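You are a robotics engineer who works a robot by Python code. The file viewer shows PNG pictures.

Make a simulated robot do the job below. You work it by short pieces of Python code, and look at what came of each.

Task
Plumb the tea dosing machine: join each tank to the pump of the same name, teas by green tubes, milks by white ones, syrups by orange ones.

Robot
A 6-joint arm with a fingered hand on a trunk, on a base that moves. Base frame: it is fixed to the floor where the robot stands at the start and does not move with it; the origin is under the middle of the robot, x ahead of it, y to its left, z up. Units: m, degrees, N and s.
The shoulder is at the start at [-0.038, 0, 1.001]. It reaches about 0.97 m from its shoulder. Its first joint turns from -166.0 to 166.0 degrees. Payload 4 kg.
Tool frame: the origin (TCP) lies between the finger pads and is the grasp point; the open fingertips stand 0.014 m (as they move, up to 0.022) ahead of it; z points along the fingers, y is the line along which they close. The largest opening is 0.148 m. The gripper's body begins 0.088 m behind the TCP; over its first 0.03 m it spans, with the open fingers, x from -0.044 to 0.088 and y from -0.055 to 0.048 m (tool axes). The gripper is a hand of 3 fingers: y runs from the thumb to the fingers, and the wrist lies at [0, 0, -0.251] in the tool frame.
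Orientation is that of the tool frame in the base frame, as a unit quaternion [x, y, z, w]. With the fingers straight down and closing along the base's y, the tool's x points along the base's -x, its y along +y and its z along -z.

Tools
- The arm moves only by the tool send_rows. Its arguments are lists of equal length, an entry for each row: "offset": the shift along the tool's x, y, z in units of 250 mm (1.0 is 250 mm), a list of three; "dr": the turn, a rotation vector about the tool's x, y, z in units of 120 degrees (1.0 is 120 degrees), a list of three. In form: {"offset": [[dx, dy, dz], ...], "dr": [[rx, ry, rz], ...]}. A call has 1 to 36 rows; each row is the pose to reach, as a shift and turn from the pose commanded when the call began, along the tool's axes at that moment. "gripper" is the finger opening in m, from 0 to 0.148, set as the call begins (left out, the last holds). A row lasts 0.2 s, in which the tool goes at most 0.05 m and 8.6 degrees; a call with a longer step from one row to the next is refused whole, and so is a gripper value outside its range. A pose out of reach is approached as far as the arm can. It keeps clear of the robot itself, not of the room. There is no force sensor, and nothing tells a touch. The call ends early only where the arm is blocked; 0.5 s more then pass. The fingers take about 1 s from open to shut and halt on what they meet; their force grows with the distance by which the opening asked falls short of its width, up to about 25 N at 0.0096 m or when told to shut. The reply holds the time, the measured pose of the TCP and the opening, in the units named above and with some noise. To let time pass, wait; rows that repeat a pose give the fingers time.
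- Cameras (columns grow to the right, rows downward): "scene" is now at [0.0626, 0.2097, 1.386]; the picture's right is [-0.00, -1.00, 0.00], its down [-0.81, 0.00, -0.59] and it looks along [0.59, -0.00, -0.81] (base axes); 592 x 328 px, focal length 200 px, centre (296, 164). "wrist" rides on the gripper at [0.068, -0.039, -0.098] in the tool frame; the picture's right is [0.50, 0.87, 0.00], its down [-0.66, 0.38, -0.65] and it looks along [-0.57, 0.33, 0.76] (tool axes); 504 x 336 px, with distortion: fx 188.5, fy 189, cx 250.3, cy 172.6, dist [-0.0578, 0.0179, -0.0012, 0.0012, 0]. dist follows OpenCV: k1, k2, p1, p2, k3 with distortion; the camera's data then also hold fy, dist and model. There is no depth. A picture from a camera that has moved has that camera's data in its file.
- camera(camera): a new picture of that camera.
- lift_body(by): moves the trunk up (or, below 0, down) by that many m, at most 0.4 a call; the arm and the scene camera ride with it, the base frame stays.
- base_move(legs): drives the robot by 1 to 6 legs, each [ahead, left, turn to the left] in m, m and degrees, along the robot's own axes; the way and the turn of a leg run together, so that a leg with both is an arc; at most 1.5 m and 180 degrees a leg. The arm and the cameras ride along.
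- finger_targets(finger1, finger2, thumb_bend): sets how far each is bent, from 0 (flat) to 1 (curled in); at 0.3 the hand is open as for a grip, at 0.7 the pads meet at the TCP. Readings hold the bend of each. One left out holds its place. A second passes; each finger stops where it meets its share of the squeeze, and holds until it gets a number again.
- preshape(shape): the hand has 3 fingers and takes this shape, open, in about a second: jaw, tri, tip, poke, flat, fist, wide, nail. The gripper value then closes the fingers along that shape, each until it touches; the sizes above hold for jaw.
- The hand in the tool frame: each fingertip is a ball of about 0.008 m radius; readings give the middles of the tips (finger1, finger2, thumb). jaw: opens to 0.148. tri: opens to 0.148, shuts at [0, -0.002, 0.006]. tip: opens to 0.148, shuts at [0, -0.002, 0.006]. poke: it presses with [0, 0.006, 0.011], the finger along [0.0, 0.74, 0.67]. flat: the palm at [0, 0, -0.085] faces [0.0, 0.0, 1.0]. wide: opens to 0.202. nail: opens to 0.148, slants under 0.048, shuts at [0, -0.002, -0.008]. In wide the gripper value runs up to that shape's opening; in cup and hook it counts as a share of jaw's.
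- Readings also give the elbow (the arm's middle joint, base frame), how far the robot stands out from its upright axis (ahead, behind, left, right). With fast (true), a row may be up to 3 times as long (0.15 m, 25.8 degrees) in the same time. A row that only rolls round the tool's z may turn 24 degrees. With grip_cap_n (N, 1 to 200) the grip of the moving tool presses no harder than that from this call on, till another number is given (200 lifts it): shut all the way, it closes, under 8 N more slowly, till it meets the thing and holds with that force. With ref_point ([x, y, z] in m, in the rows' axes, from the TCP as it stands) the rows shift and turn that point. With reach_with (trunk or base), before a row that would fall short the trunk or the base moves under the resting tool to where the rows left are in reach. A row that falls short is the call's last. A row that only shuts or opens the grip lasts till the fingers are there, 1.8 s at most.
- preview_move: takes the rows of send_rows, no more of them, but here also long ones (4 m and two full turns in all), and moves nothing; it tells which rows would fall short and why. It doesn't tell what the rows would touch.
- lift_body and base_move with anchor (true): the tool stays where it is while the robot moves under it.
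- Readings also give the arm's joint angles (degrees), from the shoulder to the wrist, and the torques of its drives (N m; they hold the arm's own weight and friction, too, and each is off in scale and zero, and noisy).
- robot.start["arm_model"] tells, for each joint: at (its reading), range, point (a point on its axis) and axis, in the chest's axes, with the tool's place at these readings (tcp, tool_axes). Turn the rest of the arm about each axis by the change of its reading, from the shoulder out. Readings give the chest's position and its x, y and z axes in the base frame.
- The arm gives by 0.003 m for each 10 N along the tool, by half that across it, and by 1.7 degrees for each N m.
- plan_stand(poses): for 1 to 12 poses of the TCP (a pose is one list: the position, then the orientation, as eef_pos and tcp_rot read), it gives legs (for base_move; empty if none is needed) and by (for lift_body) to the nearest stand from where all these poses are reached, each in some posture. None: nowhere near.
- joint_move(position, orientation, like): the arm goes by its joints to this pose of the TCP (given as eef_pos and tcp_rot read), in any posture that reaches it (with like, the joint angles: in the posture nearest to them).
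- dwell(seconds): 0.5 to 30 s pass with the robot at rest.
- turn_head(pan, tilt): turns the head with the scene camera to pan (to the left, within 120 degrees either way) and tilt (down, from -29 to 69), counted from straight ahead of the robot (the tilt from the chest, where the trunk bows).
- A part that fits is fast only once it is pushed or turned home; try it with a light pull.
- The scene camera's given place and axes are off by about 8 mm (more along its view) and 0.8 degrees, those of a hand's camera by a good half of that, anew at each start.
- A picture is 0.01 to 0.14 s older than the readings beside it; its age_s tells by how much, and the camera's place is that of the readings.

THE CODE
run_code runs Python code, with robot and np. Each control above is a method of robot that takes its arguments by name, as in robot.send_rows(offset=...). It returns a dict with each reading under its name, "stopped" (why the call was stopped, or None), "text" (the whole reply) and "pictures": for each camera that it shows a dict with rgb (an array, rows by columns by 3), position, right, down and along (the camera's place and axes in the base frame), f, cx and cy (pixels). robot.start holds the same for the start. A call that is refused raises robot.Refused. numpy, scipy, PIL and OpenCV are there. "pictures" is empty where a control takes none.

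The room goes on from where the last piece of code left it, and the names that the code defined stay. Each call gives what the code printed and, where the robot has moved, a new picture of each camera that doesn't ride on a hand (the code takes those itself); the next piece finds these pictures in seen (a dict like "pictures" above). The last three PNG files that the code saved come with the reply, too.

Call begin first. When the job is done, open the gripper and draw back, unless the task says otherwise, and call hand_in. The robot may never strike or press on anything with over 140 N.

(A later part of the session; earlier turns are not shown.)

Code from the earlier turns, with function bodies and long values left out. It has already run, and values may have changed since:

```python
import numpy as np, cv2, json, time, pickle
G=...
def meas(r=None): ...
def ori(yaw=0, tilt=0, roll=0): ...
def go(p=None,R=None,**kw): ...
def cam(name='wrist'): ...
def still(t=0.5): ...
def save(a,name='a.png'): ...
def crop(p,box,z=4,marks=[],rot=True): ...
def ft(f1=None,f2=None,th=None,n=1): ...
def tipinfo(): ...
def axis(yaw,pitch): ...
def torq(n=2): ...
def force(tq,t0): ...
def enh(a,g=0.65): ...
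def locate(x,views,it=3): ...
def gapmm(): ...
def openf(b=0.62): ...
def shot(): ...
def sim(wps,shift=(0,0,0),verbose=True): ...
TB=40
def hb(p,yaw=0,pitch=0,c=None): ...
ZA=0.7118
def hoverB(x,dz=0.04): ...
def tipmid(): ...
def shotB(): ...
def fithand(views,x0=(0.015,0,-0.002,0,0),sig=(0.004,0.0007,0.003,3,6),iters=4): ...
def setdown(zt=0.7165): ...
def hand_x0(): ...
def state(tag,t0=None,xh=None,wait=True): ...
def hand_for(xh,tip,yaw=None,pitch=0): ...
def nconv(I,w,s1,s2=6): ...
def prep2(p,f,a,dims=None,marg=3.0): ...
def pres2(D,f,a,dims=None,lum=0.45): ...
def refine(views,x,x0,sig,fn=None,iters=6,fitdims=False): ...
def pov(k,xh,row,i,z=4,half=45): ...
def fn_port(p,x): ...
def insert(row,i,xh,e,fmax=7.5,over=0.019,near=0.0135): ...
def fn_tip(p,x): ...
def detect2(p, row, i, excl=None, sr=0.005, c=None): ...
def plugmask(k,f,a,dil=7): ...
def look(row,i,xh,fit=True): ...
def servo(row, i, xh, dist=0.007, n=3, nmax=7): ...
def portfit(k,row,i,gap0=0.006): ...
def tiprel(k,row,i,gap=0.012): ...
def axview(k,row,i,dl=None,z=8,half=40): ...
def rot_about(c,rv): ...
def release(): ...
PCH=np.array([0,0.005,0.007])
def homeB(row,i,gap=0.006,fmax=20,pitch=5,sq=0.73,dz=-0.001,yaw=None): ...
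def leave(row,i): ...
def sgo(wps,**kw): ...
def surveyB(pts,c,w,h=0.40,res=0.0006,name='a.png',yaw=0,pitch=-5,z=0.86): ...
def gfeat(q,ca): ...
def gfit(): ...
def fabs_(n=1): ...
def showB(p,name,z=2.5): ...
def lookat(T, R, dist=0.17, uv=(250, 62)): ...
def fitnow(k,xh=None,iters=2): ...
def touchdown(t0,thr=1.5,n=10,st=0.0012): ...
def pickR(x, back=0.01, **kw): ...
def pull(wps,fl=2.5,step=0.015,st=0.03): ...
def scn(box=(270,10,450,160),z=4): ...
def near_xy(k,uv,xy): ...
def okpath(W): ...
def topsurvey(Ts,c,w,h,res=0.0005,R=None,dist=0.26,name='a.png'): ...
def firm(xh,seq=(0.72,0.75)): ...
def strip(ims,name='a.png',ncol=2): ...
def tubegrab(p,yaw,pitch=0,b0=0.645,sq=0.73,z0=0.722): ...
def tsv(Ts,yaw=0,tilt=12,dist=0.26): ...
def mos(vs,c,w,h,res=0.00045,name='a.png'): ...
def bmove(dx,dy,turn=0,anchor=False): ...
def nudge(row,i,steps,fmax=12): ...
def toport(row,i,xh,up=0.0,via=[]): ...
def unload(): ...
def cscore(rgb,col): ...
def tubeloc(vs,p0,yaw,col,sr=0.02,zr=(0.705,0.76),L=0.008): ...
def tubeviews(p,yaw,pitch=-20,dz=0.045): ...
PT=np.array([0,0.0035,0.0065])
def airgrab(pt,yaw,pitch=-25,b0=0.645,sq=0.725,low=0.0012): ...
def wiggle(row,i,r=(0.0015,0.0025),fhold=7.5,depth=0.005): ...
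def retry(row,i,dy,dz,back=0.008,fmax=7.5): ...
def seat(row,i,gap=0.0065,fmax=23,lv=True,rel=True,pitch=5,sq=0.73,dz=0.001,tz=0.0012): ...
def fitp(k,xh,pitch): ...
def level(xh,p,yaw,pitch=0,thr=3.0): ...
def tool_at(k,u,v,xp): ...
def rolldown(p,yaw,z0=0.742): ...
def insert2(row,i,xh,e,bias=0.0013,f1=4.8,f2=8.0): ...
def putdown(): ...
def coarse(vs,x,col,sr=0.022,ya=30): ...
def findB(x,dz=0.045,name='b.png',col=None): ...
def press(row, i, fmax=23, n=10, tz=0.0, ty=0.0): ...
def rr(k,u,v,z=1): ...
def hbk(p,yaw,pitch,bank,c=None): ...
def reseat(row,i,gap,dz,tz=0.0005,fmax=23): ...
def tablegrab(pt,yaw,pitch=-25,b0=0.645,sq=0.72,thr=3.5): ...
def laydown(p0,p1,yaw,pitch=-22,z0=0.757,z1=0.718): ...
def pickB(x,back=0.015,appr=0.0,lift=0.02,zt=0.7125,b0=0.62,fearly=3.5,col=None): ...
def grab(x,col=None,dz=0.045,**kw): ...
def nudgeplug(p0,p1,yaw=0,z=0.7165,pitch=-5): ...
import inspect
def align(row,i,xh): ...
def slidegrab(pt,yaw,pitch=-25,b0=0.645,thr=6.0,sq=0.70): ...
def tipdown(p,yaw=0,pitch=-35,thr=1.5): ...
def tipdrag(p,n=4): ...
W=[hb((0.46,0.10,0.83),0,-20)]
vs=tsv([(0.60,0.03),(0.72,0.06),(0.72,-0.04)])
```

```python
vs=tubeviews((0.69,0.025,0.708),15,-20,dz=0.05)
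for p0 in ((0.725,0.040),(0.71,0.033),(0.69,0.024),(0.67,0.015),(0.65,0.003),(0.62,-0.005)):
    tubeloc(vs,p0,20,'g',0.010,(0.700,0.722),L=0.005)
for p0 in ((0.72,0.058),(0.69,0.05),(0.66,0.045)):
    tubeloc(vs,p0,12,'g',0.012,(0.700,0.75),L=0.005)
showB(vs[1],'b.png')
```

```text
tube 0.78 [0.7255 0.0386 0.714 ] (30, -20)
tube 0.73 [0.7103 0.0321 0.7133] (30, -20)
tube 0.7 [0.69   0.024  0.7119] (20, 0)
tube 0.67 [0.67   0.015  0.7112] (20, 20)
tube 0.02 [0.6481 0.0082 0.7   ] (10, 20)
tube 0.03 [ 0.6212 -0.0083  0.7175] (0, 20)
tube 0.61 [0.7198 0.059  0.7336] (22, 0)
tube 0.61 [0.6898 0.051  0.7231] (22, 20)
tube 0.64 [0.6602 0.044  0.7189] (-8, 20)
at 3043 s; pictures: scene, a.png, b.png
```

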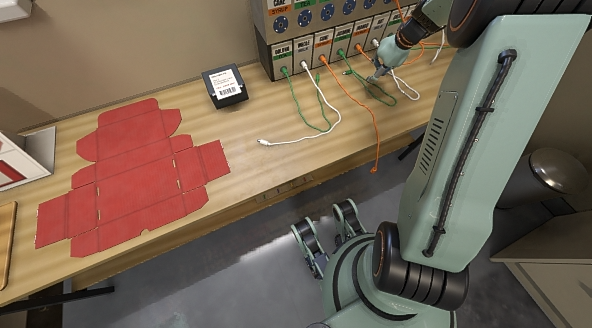

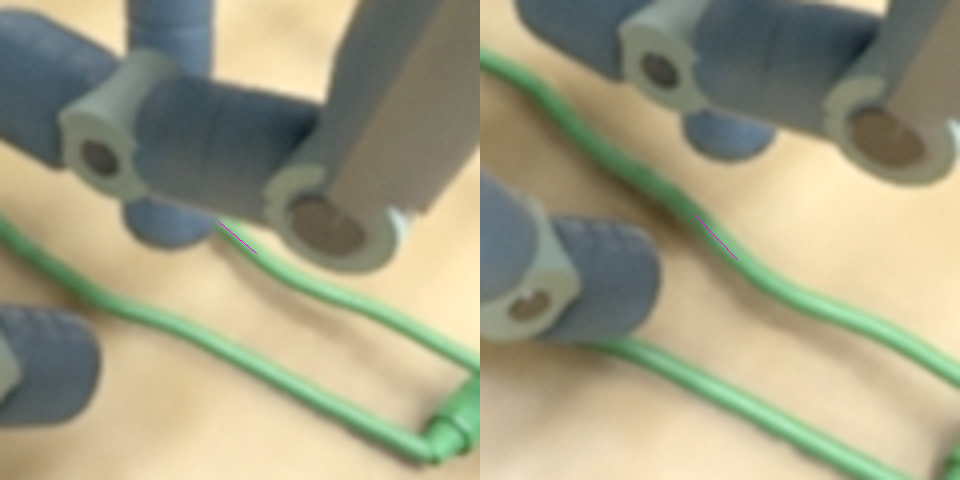

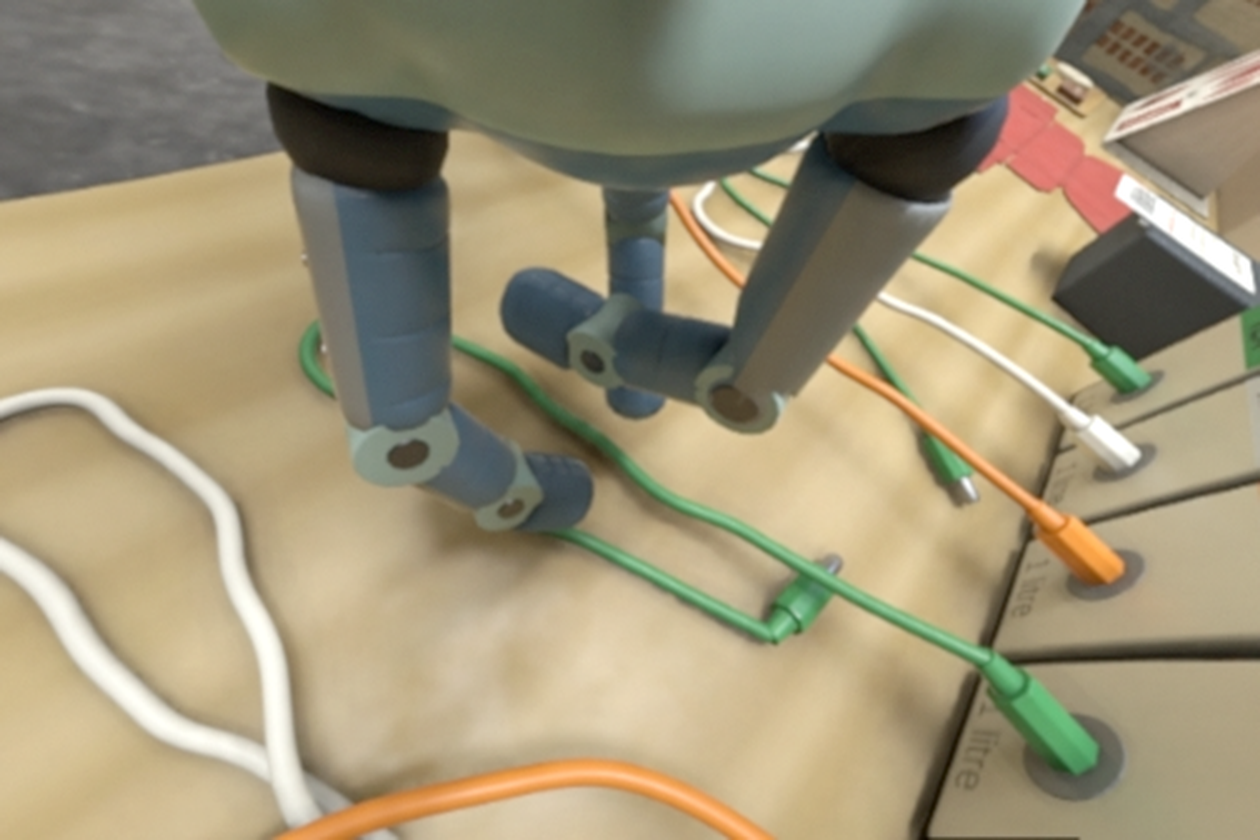

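```python
tablegrab((0.702,0.0285),20,sq=0.715)
```

```text
down [0.702  0.0285 0.7149] [0.695  0.0255 0.7147] [ 0.7 -0.3  2.5]
0.675 0.7139 [ 0.6 -1.2  4.3] [0.6981 0.0247 0.7157] 8.0
0.695 0.7129 [-0.3 -0.5  4.2] [0.7002 0.0259 0.713 ] 4.3
r [ 7.2  6.3 28.5] z [  4.7   4.3 -40.8] gap -4.7 mid [0.2 3.8 4.5] bend [0.7, 0.71, 1.0] [0.7017 0.028  0.7146]
gap -4.7
at 3061 s; pictures: scene, b.png
```

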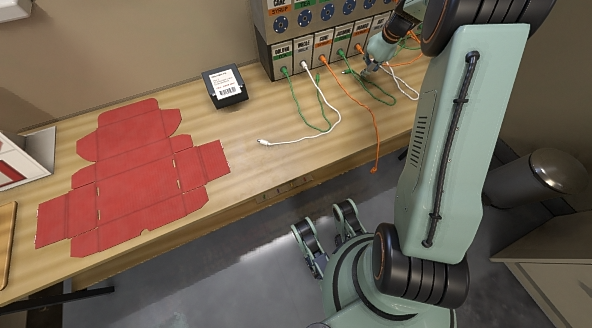

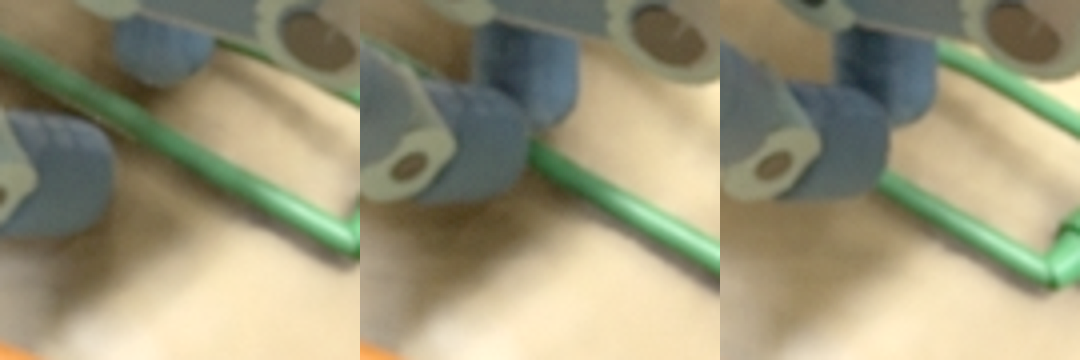

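```python
go(G.cp+[-0.03,0,0.05],step=0.015);openf(0.62)
import types
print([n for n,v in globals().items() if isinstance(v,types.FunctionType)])
import glob,re
src=''.join(open(f).read() for f in sorted(glob.glob('lib*.py'),key=lambda s:int(re.sub(r'\D','',s) or 0)))
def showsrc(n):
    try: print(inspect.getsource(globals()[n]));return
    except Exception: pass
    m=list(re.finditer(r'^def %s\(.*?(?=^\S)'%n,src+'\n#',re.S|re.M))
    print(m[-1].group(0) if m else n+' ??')
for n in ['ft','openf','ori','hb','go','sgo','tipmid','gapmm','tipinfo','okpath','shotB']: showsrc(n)
print(PT,PCH)
```

```text
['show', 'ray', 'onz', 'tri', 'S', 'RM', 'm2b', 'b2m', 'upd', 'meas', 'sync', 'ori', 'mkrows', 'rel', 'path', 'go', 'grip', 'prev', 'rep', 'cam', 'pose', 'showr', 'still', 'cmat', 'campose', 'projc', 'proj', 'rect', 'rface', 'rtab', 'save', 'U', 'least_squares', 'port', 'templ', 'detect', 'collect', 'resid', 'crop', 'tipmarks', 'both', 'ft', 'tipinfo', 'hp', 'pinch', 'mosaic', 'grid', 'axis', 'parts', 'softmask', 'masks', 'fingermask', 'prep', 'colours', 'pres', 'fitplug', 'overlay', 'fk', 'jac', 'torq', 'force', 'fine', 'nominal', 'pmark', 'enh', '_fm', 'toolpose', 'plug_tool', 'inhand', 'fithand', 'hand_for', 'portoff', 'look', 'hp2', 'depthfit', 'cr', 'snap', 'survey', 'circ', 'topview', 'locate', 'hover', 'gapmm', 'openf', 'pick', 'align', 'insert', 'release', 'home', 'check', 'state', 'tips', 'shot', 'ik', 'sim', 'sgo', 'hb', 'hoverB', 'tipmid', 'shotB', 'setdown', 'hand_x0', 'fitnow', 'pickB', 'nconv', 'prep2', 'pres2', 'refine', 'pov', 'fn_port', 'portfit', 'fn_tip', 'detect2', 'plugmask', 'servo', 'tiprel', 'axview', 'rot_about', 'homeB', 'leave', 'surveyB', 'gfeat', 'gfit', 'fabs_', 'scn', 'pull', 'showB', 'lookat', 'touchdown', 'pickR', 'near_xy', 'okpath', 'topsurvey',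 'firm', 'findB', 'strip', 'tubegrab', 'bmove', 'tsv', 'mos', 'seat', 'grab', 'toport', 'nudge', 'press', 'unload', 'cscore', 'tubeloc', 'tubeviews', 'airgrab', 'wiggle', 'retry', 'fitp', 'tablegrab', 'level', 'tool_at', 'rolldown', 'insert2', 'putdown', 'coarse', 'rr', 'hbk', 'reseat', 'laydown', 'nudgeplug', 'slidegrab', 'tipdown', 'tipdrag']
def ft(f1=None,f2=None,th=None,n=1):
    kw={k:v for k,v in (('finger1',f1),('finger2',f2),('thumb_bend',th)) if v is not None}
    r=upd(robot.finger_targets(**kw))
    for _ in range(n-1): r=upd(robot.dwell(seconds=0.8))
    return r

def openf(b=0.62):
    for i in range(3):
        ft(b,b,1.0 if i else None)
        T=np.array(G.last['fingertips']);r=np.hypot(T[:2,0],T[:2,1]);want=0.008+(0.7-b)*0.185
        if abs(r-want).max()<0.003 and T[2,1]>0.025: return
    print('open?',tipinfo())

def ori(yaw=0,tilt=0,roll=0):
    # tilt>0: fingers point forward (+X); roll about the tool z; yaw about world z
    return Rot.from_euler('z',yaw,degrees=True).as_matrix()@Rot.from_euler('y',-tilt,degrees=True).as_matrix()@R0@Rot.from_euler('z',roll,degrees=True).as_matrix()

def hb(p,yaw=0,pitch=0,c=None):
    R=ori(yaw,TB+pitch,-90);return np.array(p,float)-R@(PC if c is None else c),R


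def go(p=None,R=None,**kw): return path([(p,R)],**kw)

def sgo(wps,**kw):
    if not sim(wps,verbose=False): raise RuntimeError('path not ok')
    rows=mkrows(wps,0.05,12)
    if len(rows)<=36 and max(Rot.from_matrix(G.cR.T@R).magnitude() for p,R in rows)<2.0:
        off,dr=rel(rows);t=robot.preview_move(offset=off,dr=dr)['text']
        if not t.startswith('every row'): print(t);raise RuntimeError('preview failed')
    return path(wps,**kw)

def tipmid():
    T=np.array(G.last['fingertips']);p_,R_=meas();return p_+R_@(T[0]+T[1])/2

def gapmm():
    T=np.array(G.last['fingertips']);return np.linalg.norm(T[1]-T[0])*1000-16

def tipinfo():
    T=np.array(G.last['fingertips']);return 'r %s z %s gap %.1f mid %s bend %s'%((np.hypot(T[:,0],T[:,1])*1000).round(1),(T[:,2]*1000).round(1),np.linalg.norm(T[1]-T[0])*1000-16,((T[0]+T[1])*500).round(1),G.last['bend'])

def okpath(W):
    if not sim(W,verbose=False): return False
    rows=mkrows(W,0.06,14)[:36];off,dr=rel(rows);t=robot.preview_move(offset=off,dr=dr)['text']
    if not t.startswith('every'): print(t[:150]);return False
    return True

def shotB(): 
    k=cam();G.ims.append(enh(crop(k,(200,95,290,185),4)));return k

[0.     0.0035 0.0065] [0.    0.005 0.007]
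at 3064 s; pictures: scene
```

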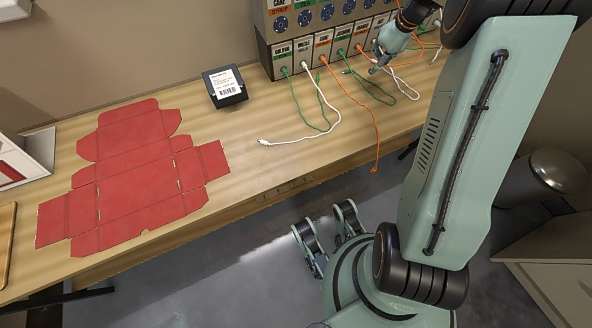

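```python
P3=np.array([0,-0.002,0.006])
def h3(p,yaw,tilt=0):
    # three-finger pinch: tool x along the tube's heading
    R=ori(yaw,tilt,-180);return np.array(p,float)-R@P3,R
def tips3():
    T=np.array(G.last['fingertips']);p_,R_=meas();return p_+T@R_.T
def gap3():
    T=np.array(G.last['fingertips']);return ((T[0,1]+T[1,1])/2-T[2,1])*1000
W=[hb((0.66,0.03,0.78),50,-35,PT),h3((0.69,0.024,0.76),20)]
print(sim(W+[h3((0.69,0.024,0.71),20)]),okpath(W));sgo(W);still()
ft(0.645,0.645,0.645,2);print(tipinfo(),gap3());print(tips3().round(4))
k=cam();showB(k,'a.png',2)
```

```text
sim ok True end [32. 37.  0. 69.  8. 63. 36.] margin [126.  81.  99.  63. 138.  46.  61.] min|q6| 57.0 maxstep 3.0 E 0.0002
True True
r [19.5 19.8 19. ] z [6.  5.5 6.1] gap 17.5 mid [-0.3 10.2  5.8] bend [0.64, 0.64, 0.64] 29.25
[[0.7093 0.0166 0.7588]
 [0.6776 0.0057 0.7594]
 [0.6836 0.0387 0.7586]]
at 3070 s; pictures: scene, a.png
```

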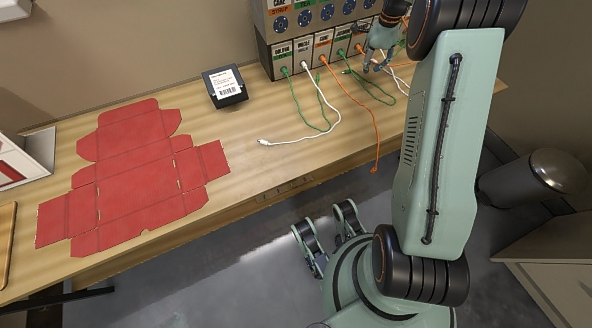

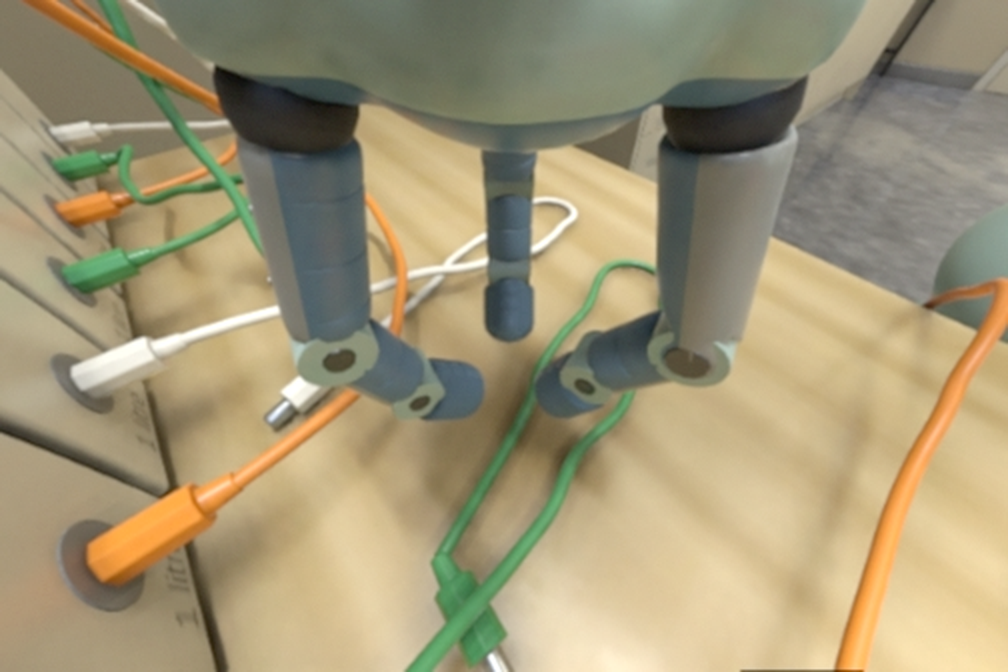

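```python
def shot3():
    k=cam();G.ims.append(enh(crop(k,(200,90,300,190),4)));return k
def trigrab(pt,yaw,b0=0.65,sq=0.715,thr=3.0,lift=0.015):
    G.ims=[];ft(b0,b0,b0);g=np.array([pt[0],pt[1],0.722])
    sgo([h3(g+[0,0,0.025],yaw)],step=0.02);still();t0=torq(2);G.t0=t0
    go(*h3(g,yaw),step=0.007);F=force(torq(2),t0)
    if np.linalg.norm(F)>4: shot3();save(np.hstack(G.ims));raise RuntimeError('touch early %s'%F)
    g[2]=0.7185;go(*h3(g,yaw))
    for i in range(9):
        g[2]-=0.0012;go(*h3(g,yaw));F=force(torq(2),t0)
        if F[2]>2: break
    print('down',g.round(4),tips3()[:,2].round(4),F.round(1));shot3()
    for b in (0.675,0.695):
        ft(b,b,b)
        for i in range(2):
            F=force(torq(2),t0)
            if F[2]>thr: break
            g[2]-=0.001;go(*h3(g,yaw))
        print(b,round(g[2],4),F.round(1),tips3()[:,2].round(4),round(gap3(),1))
    ft(sq,sq,sq,2);print(tipinfo(),round(gap3(),1));shot3()
    go(G.cp+[0,0,lift],step=0.005);still();shot3();print('gap3',round(gap3(),1),tipinfo());save(np.hstack(G.ims),'b.png')
trigrab((0.69,0.024),22)
```

```text
down [0.69   0.024  0.7125] [0.7131 0.7128 0.7143] [0.7 0.9 4.2]
0.675 0.7125 [1.  0.2 5.1] [0.713  0.7132 0.7133] 23.8
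0.695 0.7125 [ 0.2 -0.1  4.1] [0.7151 0.7145 0.7151] 13.2
r [7.9 8.  7.8] z [4.9 6.4 5.2] gap -1.9 mid [-0.2  3.8  5.6] bend [0.7, 0.7, 0.69] 11.6
gap3 11.0 r [7.9 6.7 7. ] z [4.9 3.9 4.8] gap -3.7 mid [0.6 4.  4.4] bend [0.7, 0.7, 0.7]
at 3087 s; pictures: scene, b.png
```

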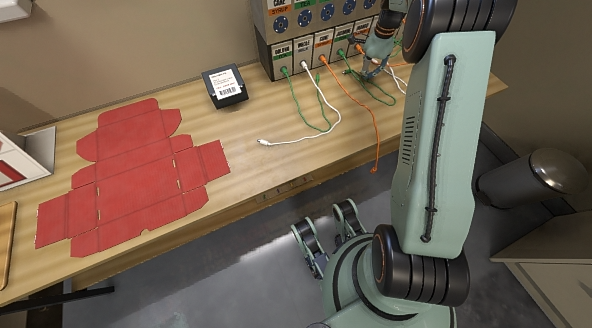

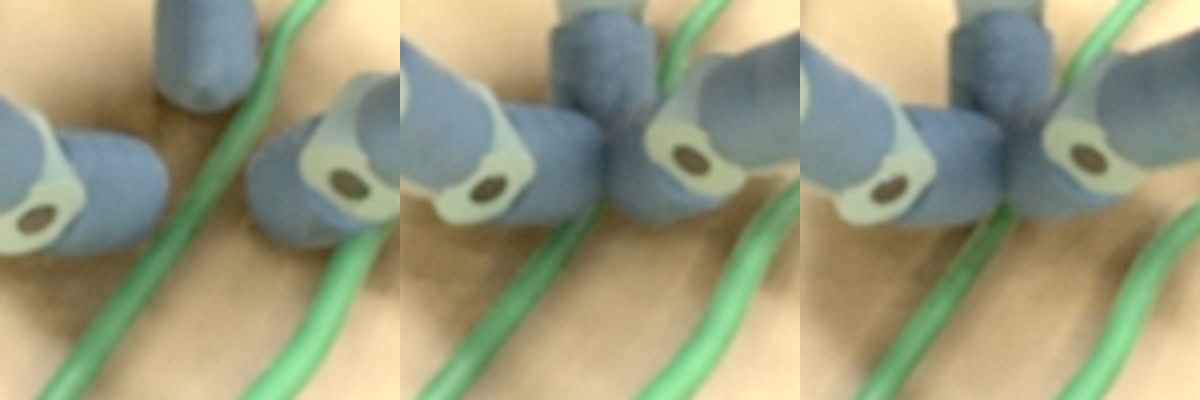

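```python
ft(0.66,0.66,0.66);go(G.cp+[0,0,0.04],step=0.015);ft(0.62,0.62,0.62);ft(0.62,0.62,1.0,2);openf(0.62);print(tipinfo())
W=[hb((0.68,0.02,0.78),50,-30,PT),hb((0.68,0.02,0.78),20,-20,PT)];print(sim(W),okpath(W));sgo(W)
vs=tubeviews((0.715,0.035,0.712),20,-15,dz=0.05)
for p0 in ((0.735,0.058),(0.72,0.058),(0.70,0.052)):
    tubeloc(vs,p0,12,'g',0.012,(0.72,0.75),L=0.005)
for p0 in ((0.70,0.028),(0.715,0.035),(0.727,0.040)):
    tubeloc(vs,p0,22,'g',0.010,(0.700,0.722),L=0.005)
showB(vs[1],'b.png')
```

```text
r [22.9 23.2 27.4] z [  5.8   5.6 -38. ] gap 23.2 mid [ 0.1 12.1  5.7] bend [0.62, 0.62, 1.0]
sim ok True end [ 41.  25.   0.  83.  32.  55. 105.] margin [123.  84.  99.  62. 132.  43.  67.] min|q6| 55.0 maxstep 3.0 E 0.0001
True True
tube 0.8 [0.7364 0.0516 0.7494] (32, -20)
tube 0.57 [0.7177 0.0688 0.72  ] (22, 0)
tube 0.57 [0.6982 0.0603 0.72  ] (32, 0)
tube 0.67 [0.6993 0.0299 0.7035] (32, -20)
tube 0.69 [0.7146 0.0359 0.7042] (22, 0)
tube 0.73 [0.7268 0.0405 0.7056] (32, -20)
at 3099 s; pictures: scene, a.png, b.png
```

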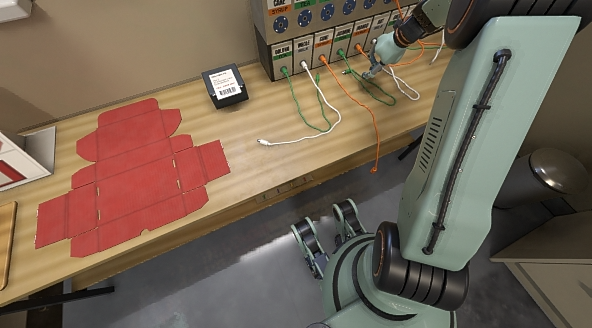

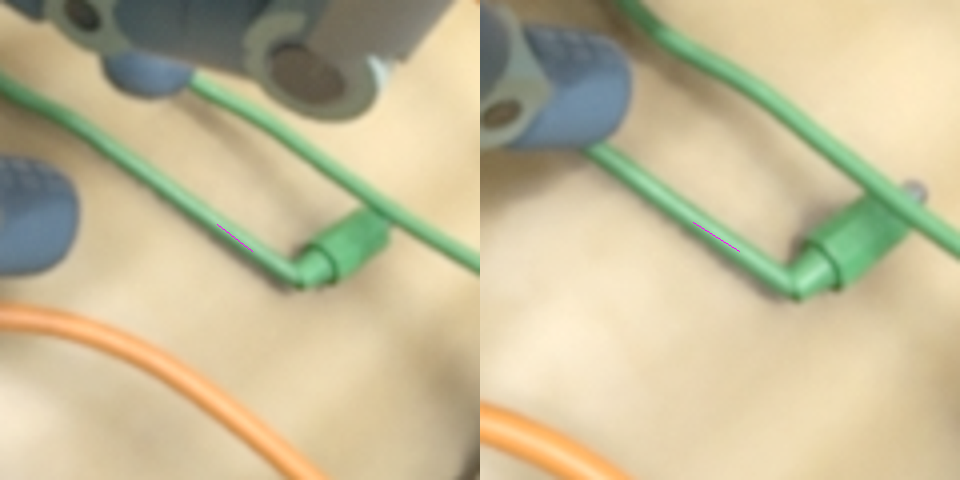

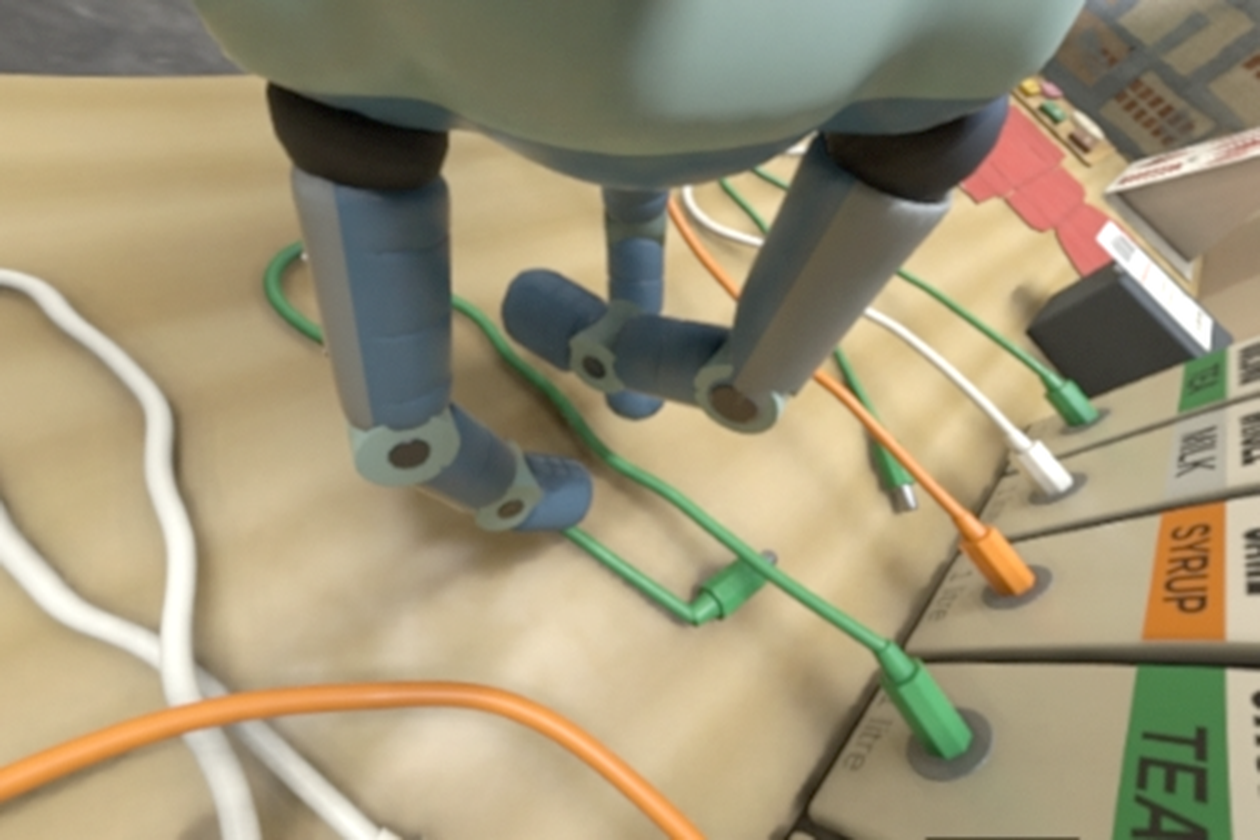

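```python
def neckgrab(pt,yaw,pitch=-12,appr=0.0,b0=0.645,sq=0.702,sq2=0.715,lift=0.008):
    G.ims=[];ft(b0,b0);g=np.array([pt[0],pt[1],0.722]);n=axis(yaw+90,0)
    sgo([hb(g+appr*n+[0,0,0.035],yaw,pitch,PT)],step=0.02);still();t0=torq(2);G.t0=t0
    if appr:
        go(*hb(g+appr*n+[0,0,0.004],yaw,pitch,PT),step=0.007);go(*hb(g+[0,0,0.004],yaw,pitch,PT),step=0.005)
    go(*hb(g,yaw,pitch,PT),step=0.007);F=force(torq(2),t0)
    if np.linalg.norm(F)>4: shotB();save(np.hstack(G.ims));raise RuntimeError('touch early %s'%F)
    g[2]=0.7175;go(*hb(g,yaw,pitch,PT))
    for i in range(7):
        g[2]-=0.0012;go(*hb(g,yaw,pitch,PT));F=force(torq(2),t0)
        if F[2]>1.5: break
    print('down',g.round(4),tipmid().round(4),F.round(1));shotB()
    for b in (0.672,0.688,sq):
        ft(b,b);F=force(torq(2),t0)
        if F[2]<2.5: g[2]-=0.001;go(*hb(g,yaw,pitch,PT))
        print(b,round(g[2],4),F.round(1),tipmid().round(4),round(gapmm(),1))
    shotB();go(G.cp+[0,0,lift],step=0.004);still();print('lifted gap',round(gapmm(),1));shotB()
    if gapmm()>-1 and sq2: ft(sq2,sq2);print('firm',tipinfo());shotB()
    save(np.hstack(G.ims),'b.png')
neckgrab((0.727,0.0398),20,appr=-0.012)
```

```text
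down [0.727  0.0398 0.7163] [0.7209 0.0385 0.716 ] [ 0.9 -0.2  3. ]
0.672 0.7153 [ 0.3 -0.1  0.7] [0.7256 0.0389 0.7147] 5.3
0.688 0.7143 [ 0.3 -0.2  2.2] [0.7241 0.0393 0.7141] 2.9
0.702 0.7143 [ 2.5 -0.4  6.2] [0.722  0.0373 0.7135] 0.8
lifted gap 1.5
firm r [10.2  9.3 27.9] z [  5.8   5.8 -41. ] gap 1.3 mid [0.3 4.4 5.8] bend [0.69, 0.69, 1.0]
at 3116 s; pictures: scene, b.png
```

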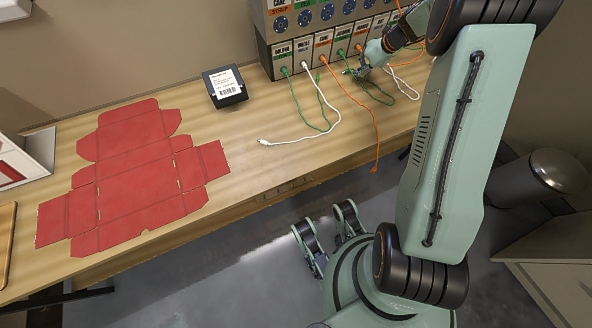

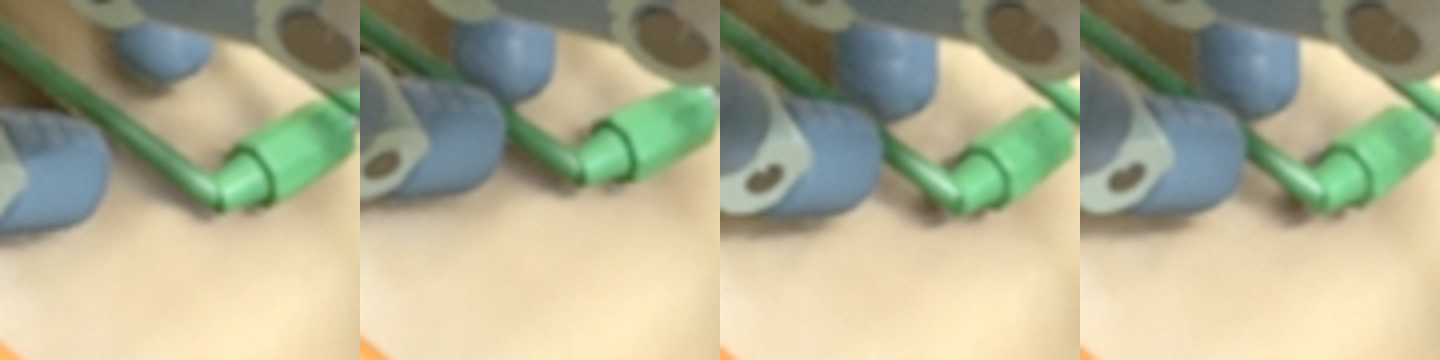

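```python
W=[hb((0.715,0.012,0.724),16,-12,PT),hb((0.69,0.0,0.728),8,-18,PT)]
print(sim(W),okpath(W));sgo(W,step=0.008);still(0.6)
k=cam();showB(k,'a.png',2);print(gapmm())
W=[hb((0.63,-0.005,0.735),-12,-22,PT)]
print(sim(W),okpath(W));sgo(W,step=0.008);still(1.0)
k=cam();showB(k,'b.png',2);save(scn((320,30,440,140),6),'c.png');print(gapmm())
```

```text
sim ok True end [ 40.  29.   0.  86.  36.  44. 111.] margin [124.  87.  99.  61. 118.  69.  61.] min|q6| 44.0 maxstep 5.0 E 0.0002
True True
1.3072239252862268
sim ok True end [ 41.  22.   0.  97.  29.  38. 133.] margin [123.  89.  99.  50. 128.  70.  39.] min|q6| 38.0 maxstep 4.0 E 0.0
True True
1.3072239252862268
at 3125 s; pictures: scene, a.png, b.png, c.png
```

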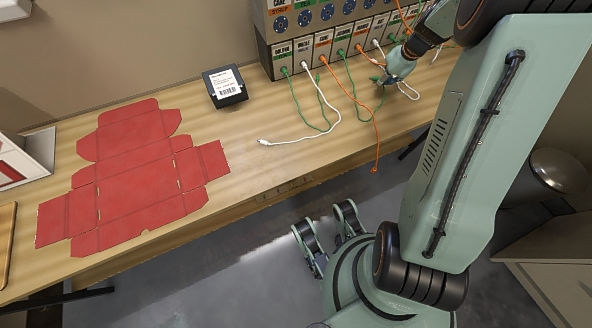

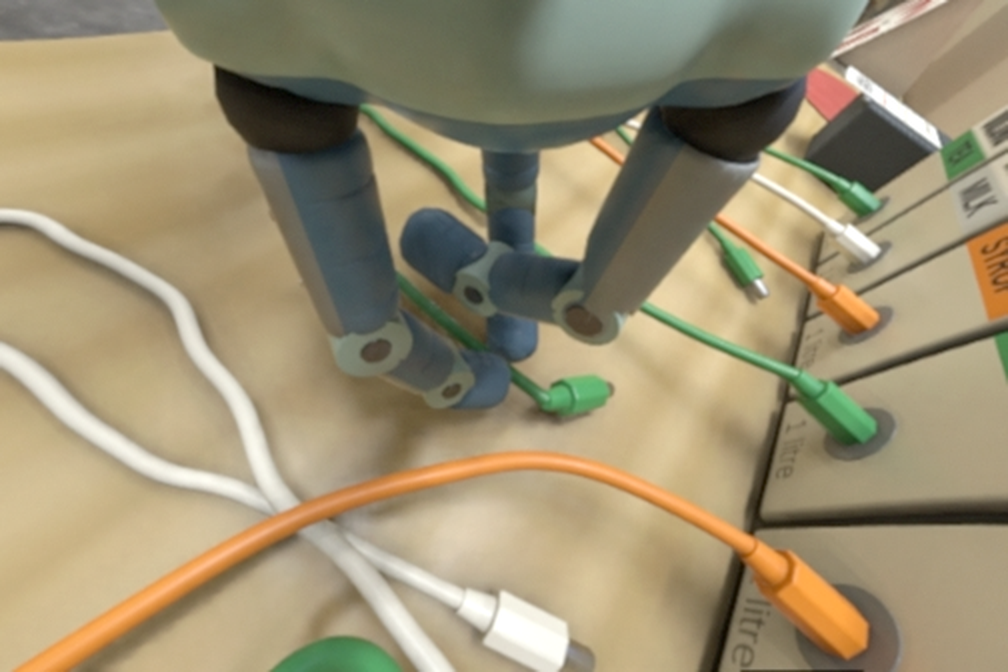

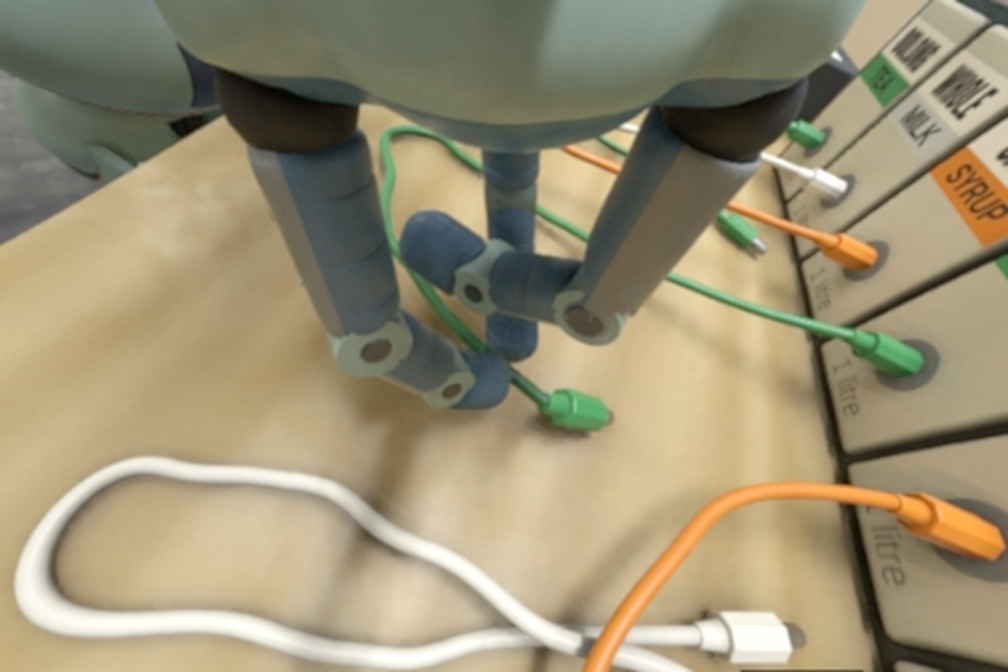

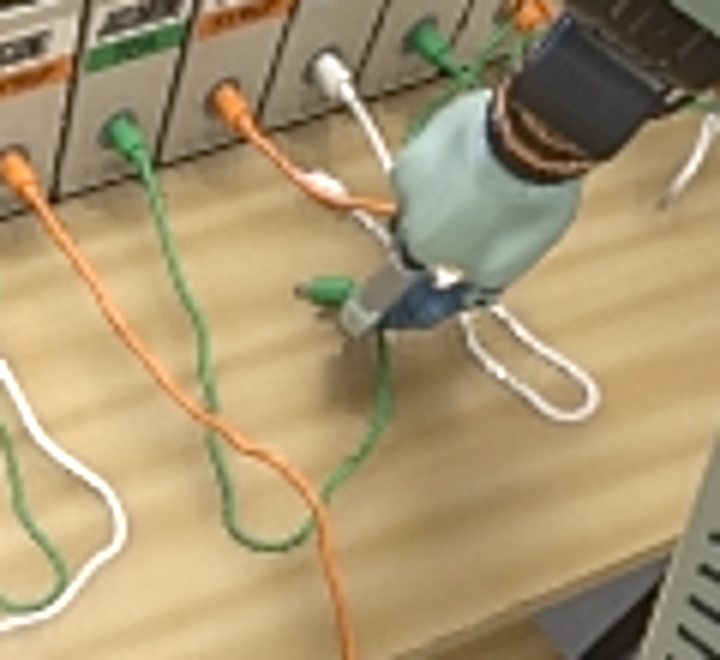

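```python
W=[hb((0.632,-0.008,0.724),-22,-22,PT),hb((0.630,-0.012,0.7165),-28,-22,PT)]
print(sim(W),okpath(W));sgo(W,step=0.005);still(0.8)
G.ims=[];shotB()
ft(0.69,0.69);ft(0.67,0.67);shotB();ft(0.64,0.64);still();shotB();save(np.hstack(G.ims),'b.png')
go(G.cp+[0,0,0.05],step=0.012);openf(0.62)
vs=tsv([(0.62,0.03),(0.72,0.17)])
mos(vs,(0.64,0.08,ZA),0.42,0.40);
```

```text
sim ok True end [ 39.  23.   0.  98.  22.  32. 155.] margin [123.  95.  99.  49. 135.  77.  17.] min|q6| 32.0 maxstep 5.0 E 0.0
True True
at 3142 s; pictures: scene, b.png, a.png
```

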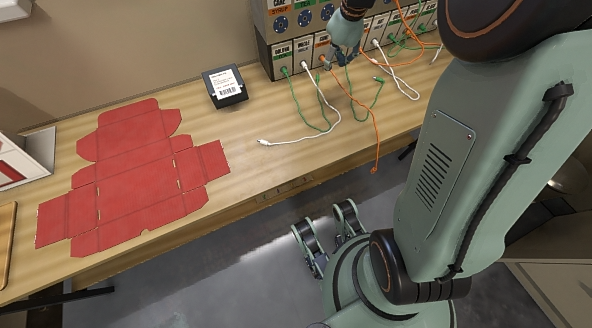

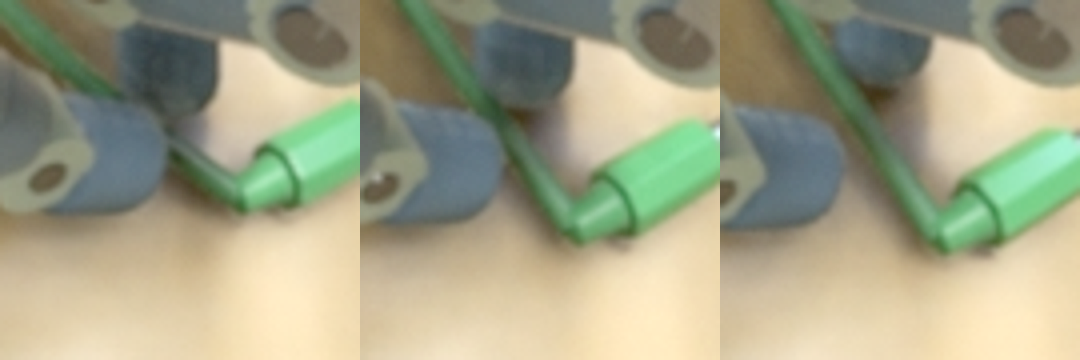

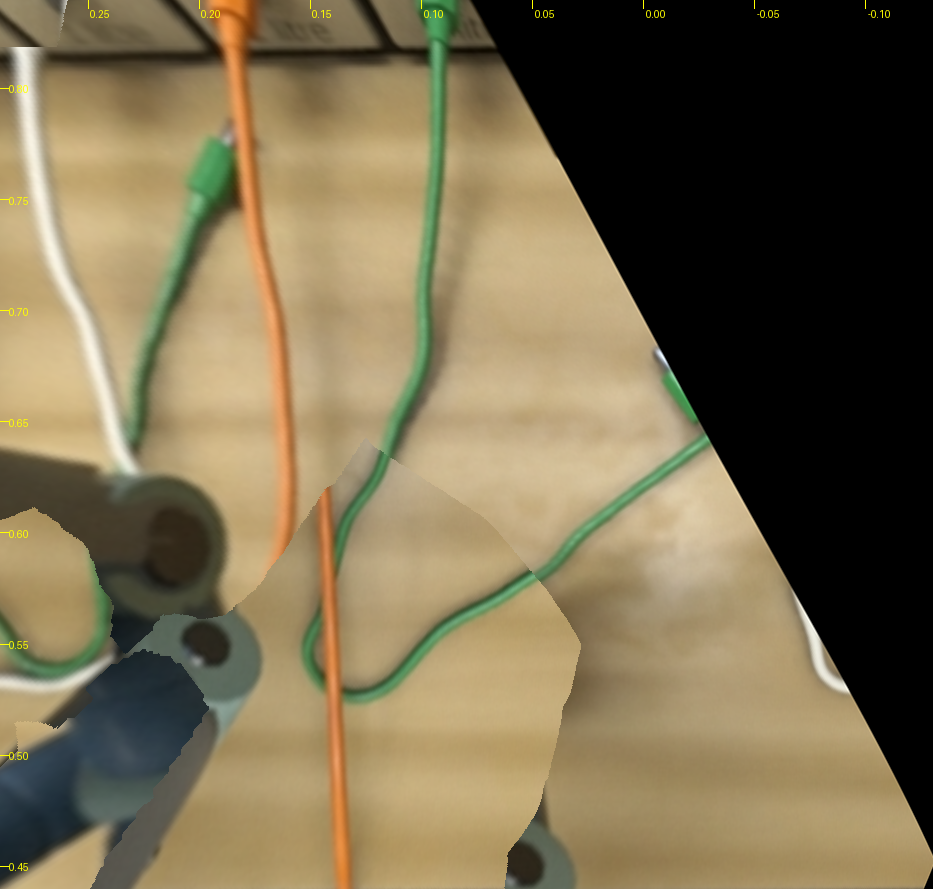

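```python
W=[hb((0.68,0.10,0.83),0,-10)];print(sim(W),okpath(W));sgo(W)
bmove(0,0.24)
x=findB(np.array([0.773,0.188,ZA,-25,0.]),0.075,col='g')
showB(G.hv[0],'a.png',2)
```

```text
sim ok True end [ 33.   9.   0. 102.  39.  37. 122.] margin [131.  91.  99.  45. 125.  61.  14.] min|q6| 37.0 maxstep 9.0 E 0.0
True True
None [-0.0032, 0.5969, 16.5] chest [0.107 0.572 0.882] pinch [0.676 0.341 0.829] [33.6, 8.7, 0.0, 102.2, 39.3, 36.9, 121.9]
coarse [ 4.916301e+02  7.758000e-01  1.873000e-01 -2.500000e+01]
plug [  0.7724   0.1874   0.7118 -26.8891  -0.271 ] 0.89
at 3152 s; pictures: scene, b.png, a.png
```

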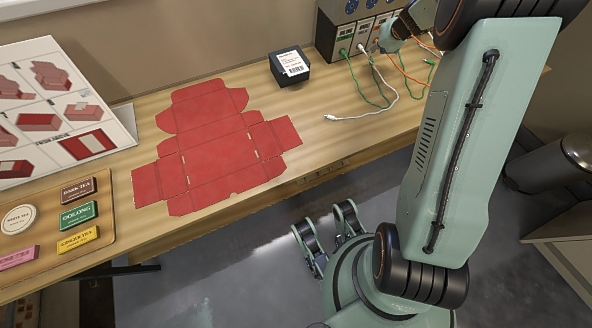

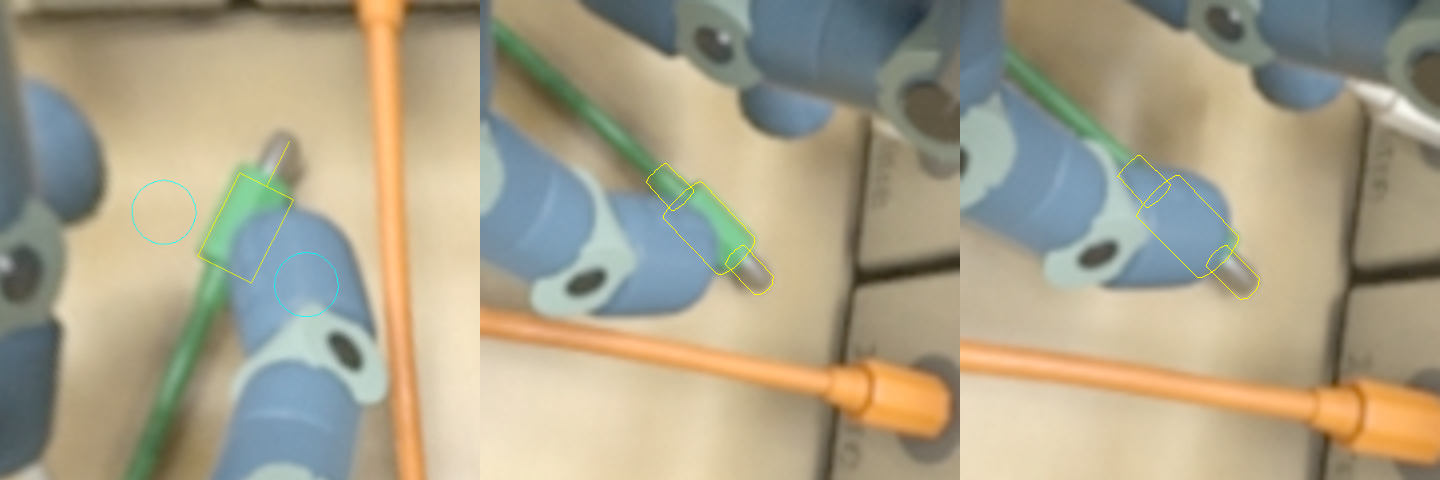

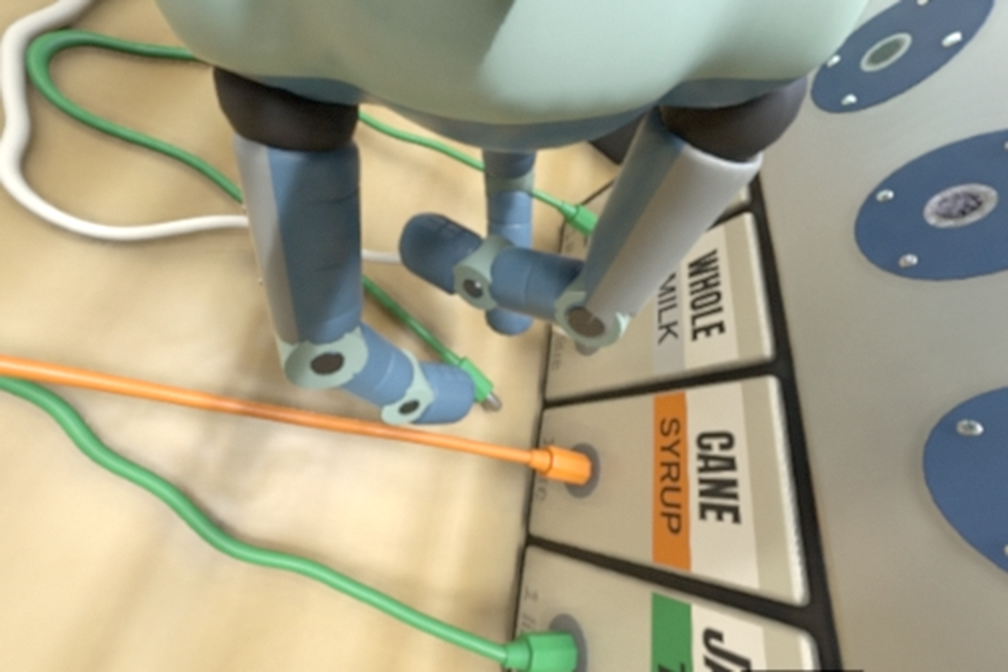

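```python
G.ims=[];ft(0.628,0.628)
g=np.array([0.757,0.193,0.7205]);yw_=-5
W=[hb(g+[-0.02,0,0.05],yw_)];print(sim(W+[hb(g,yw_)]),okpath(W));sgo(W);still();t0=torq(2)
for dx,dz in ((-0.02,0.025),(-0.02,0.012),(-0.012,0.003),(0,0)):
    go(*hb(g+[dx,0,dz],yw_),step=0.006);F=force(torq(2),t0);print(F.round(1))
    if np.linalg.norm(F)>6: break
k=cam();showB(k,'a.png',2)
```

```text
sim ok True end [41. 35.  0. 82. 65. 32. 97.] margin [121.  83.  99.  58.  99.  80.  37.] min|q6| 19.0 maxstep 11.0 E 0.0001
True True
[ 1.2 -0.4 -0.3]
[ 1.8 -0.6  0.3]
[ 1.2 -0.7  0. ]
[-0.9  0.  -1. ]
at 3162 s; pictures: scene, a.png
```

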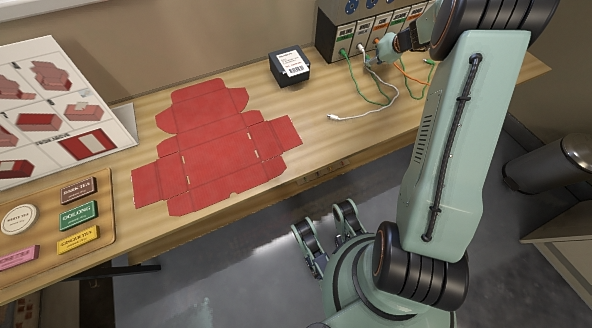

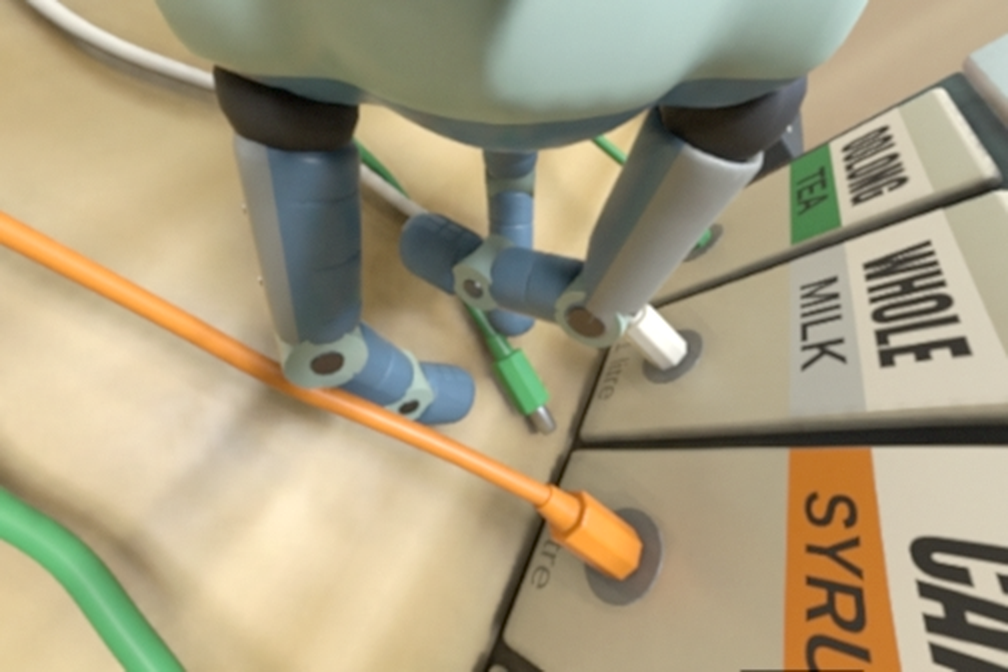

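```python
def pick2(g,yaw,t0,lift=0.02,zt=0.7125):
    G.ims=[];g=np.array(g,float);shotB()
    ft(0.642,0.642);g[2]=zt+0.0035;go(*hb(g,yaw));F0=force(torq(2),t0)
    for i in range(7):
        g[2]-=0.0012;go(*hb(g,yaw));F=force(torq(2),t0)
        if (F[2]-min(F0[2],0)>1.3 and g[2]<0.7142) or F[2]>4.5: break
    print('down',round(g[2],4),tipmid().round(4),F.round(1))
    ft(0.69,0.69,None,2);F=force(torq(1),t0);print('shut %.1f'%gapmm(),tipmid().round(4),F.round(1));shotB()
    if gapmm()<6: save(np.hstack(G.ims));raise RuntimeError('missed')
    go(G.cp-[0,0,0.0022 if F[2]<3.5 else 0.001]);ft(0.72,0.72,None,2);F=force(torq(1),t0);print('shut %.1f'%gapmm(),tipmid().round(4),F.round(1))
    go(G.cp+[0,0,0.008],step=0.004);go(G.cp+[0,0,lift-0.006],step=0.01)
    xh=state('up',t0);save(np.hstack(G.ims))
    if not 6<gapmm()<16: raise RuntimeError('no plug?')
    return xh
k=cam();x2=coarse([k],x,'g',0.015,20);x2=locate(x2,[k]);x2=refine([k],x2,x2,[.004,.004,.0003,8,0.3],iters=3);print(x2.round(4))
g=x2[:3]-0.015*axis(x2[3],0);g[2]=0.7205;print(g)
assert abs(g[0]-0.758)<0.006 and abs(g[1]-0.194)<0.007
sgo([hb(g,-10)],step=0.005);still()
xh=pick2(g,-10,t0)
```

```text
coarse [ 7.776346e+02  7.892000e-01  1.937000e-01 -2.188910e+01]
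[  0.7898   0.1943   0.7118 -19.6437  -0.1126]
[0.77572083 0.19934255 0.7205    ]
Traceback (most recent call last):
  File "code294", line 17, in <module>
    assert abs(g[0]-0.758)<0.006 and abs(g[1]-0.194)<0.007
           ^^^^^^^^^^^^^^^^^^^^^^^^^^^^^^^^^^^^^^^^^^^^^^^
AssertionError
at 3162 s; pictures: none, as the robot has not moved
```

```python
go(G.cp+[0,0,0.016],step=0.006)
sgo([hb(g+[0,0,0.016],-10)],step=0.006);still()
k=cam();x2=coarse([k],x2,'g',0.015,20);x2=locate(x2,[k]);x2=refine([k],x2,x2,[.004,.004,.0003,8,0.3],iters=3);print(x2.round(4))
g=x2[:3]-0.015*axis(x2[3],0);g[2]=0.7205;print(g)
assert g[0]<0.781 and abs(g[1]-0.198)<0.008
sgo([hb(g+[0,0,0.016],-10)],step=0.006);t0=torq(2)
go(*hb(g,-10),step=0.005);print(force(torq(2),t0).round(1))
k=cam();x2=coarse([k],x2,'g',0.015,20);x2=locate(x2,[k]);x2=refine([k],x2,x2,[.004,.004,.0003,8,0.3],iters=3);print(x2.round(4))
showB(k,'a.png',2)
```

```text
coarse [ 7.930923e+02  7.982000e-01  2.041000e-01 -1.964370e+01]
[  0.7968   0.2035   0.7118 -20.8112  -0.145 ]
[0.78274548 0.20887316 0.7205    ]
Traceback (most recent call last):
  File "code295", line 5, in <module>
    assert g[0]<0.781 and abs(g[1]-0.198)<0.008
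           ^^^^^^^^^^^^^^^^^^^^^^^^^^^^^^^^^^^^
AssertionError
at 3165 s; pictures: scene
```

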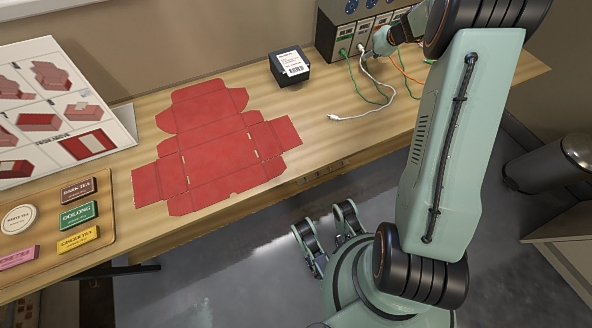

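```python
showB(k,'a.png',2.5);save(scn((320,30,440,140),6),'c.png');print(tipmid())
```

```text
[0.77405057 0.20051134 0.7342474 ]
at 3165 s; pictures: a.png, c.png
```

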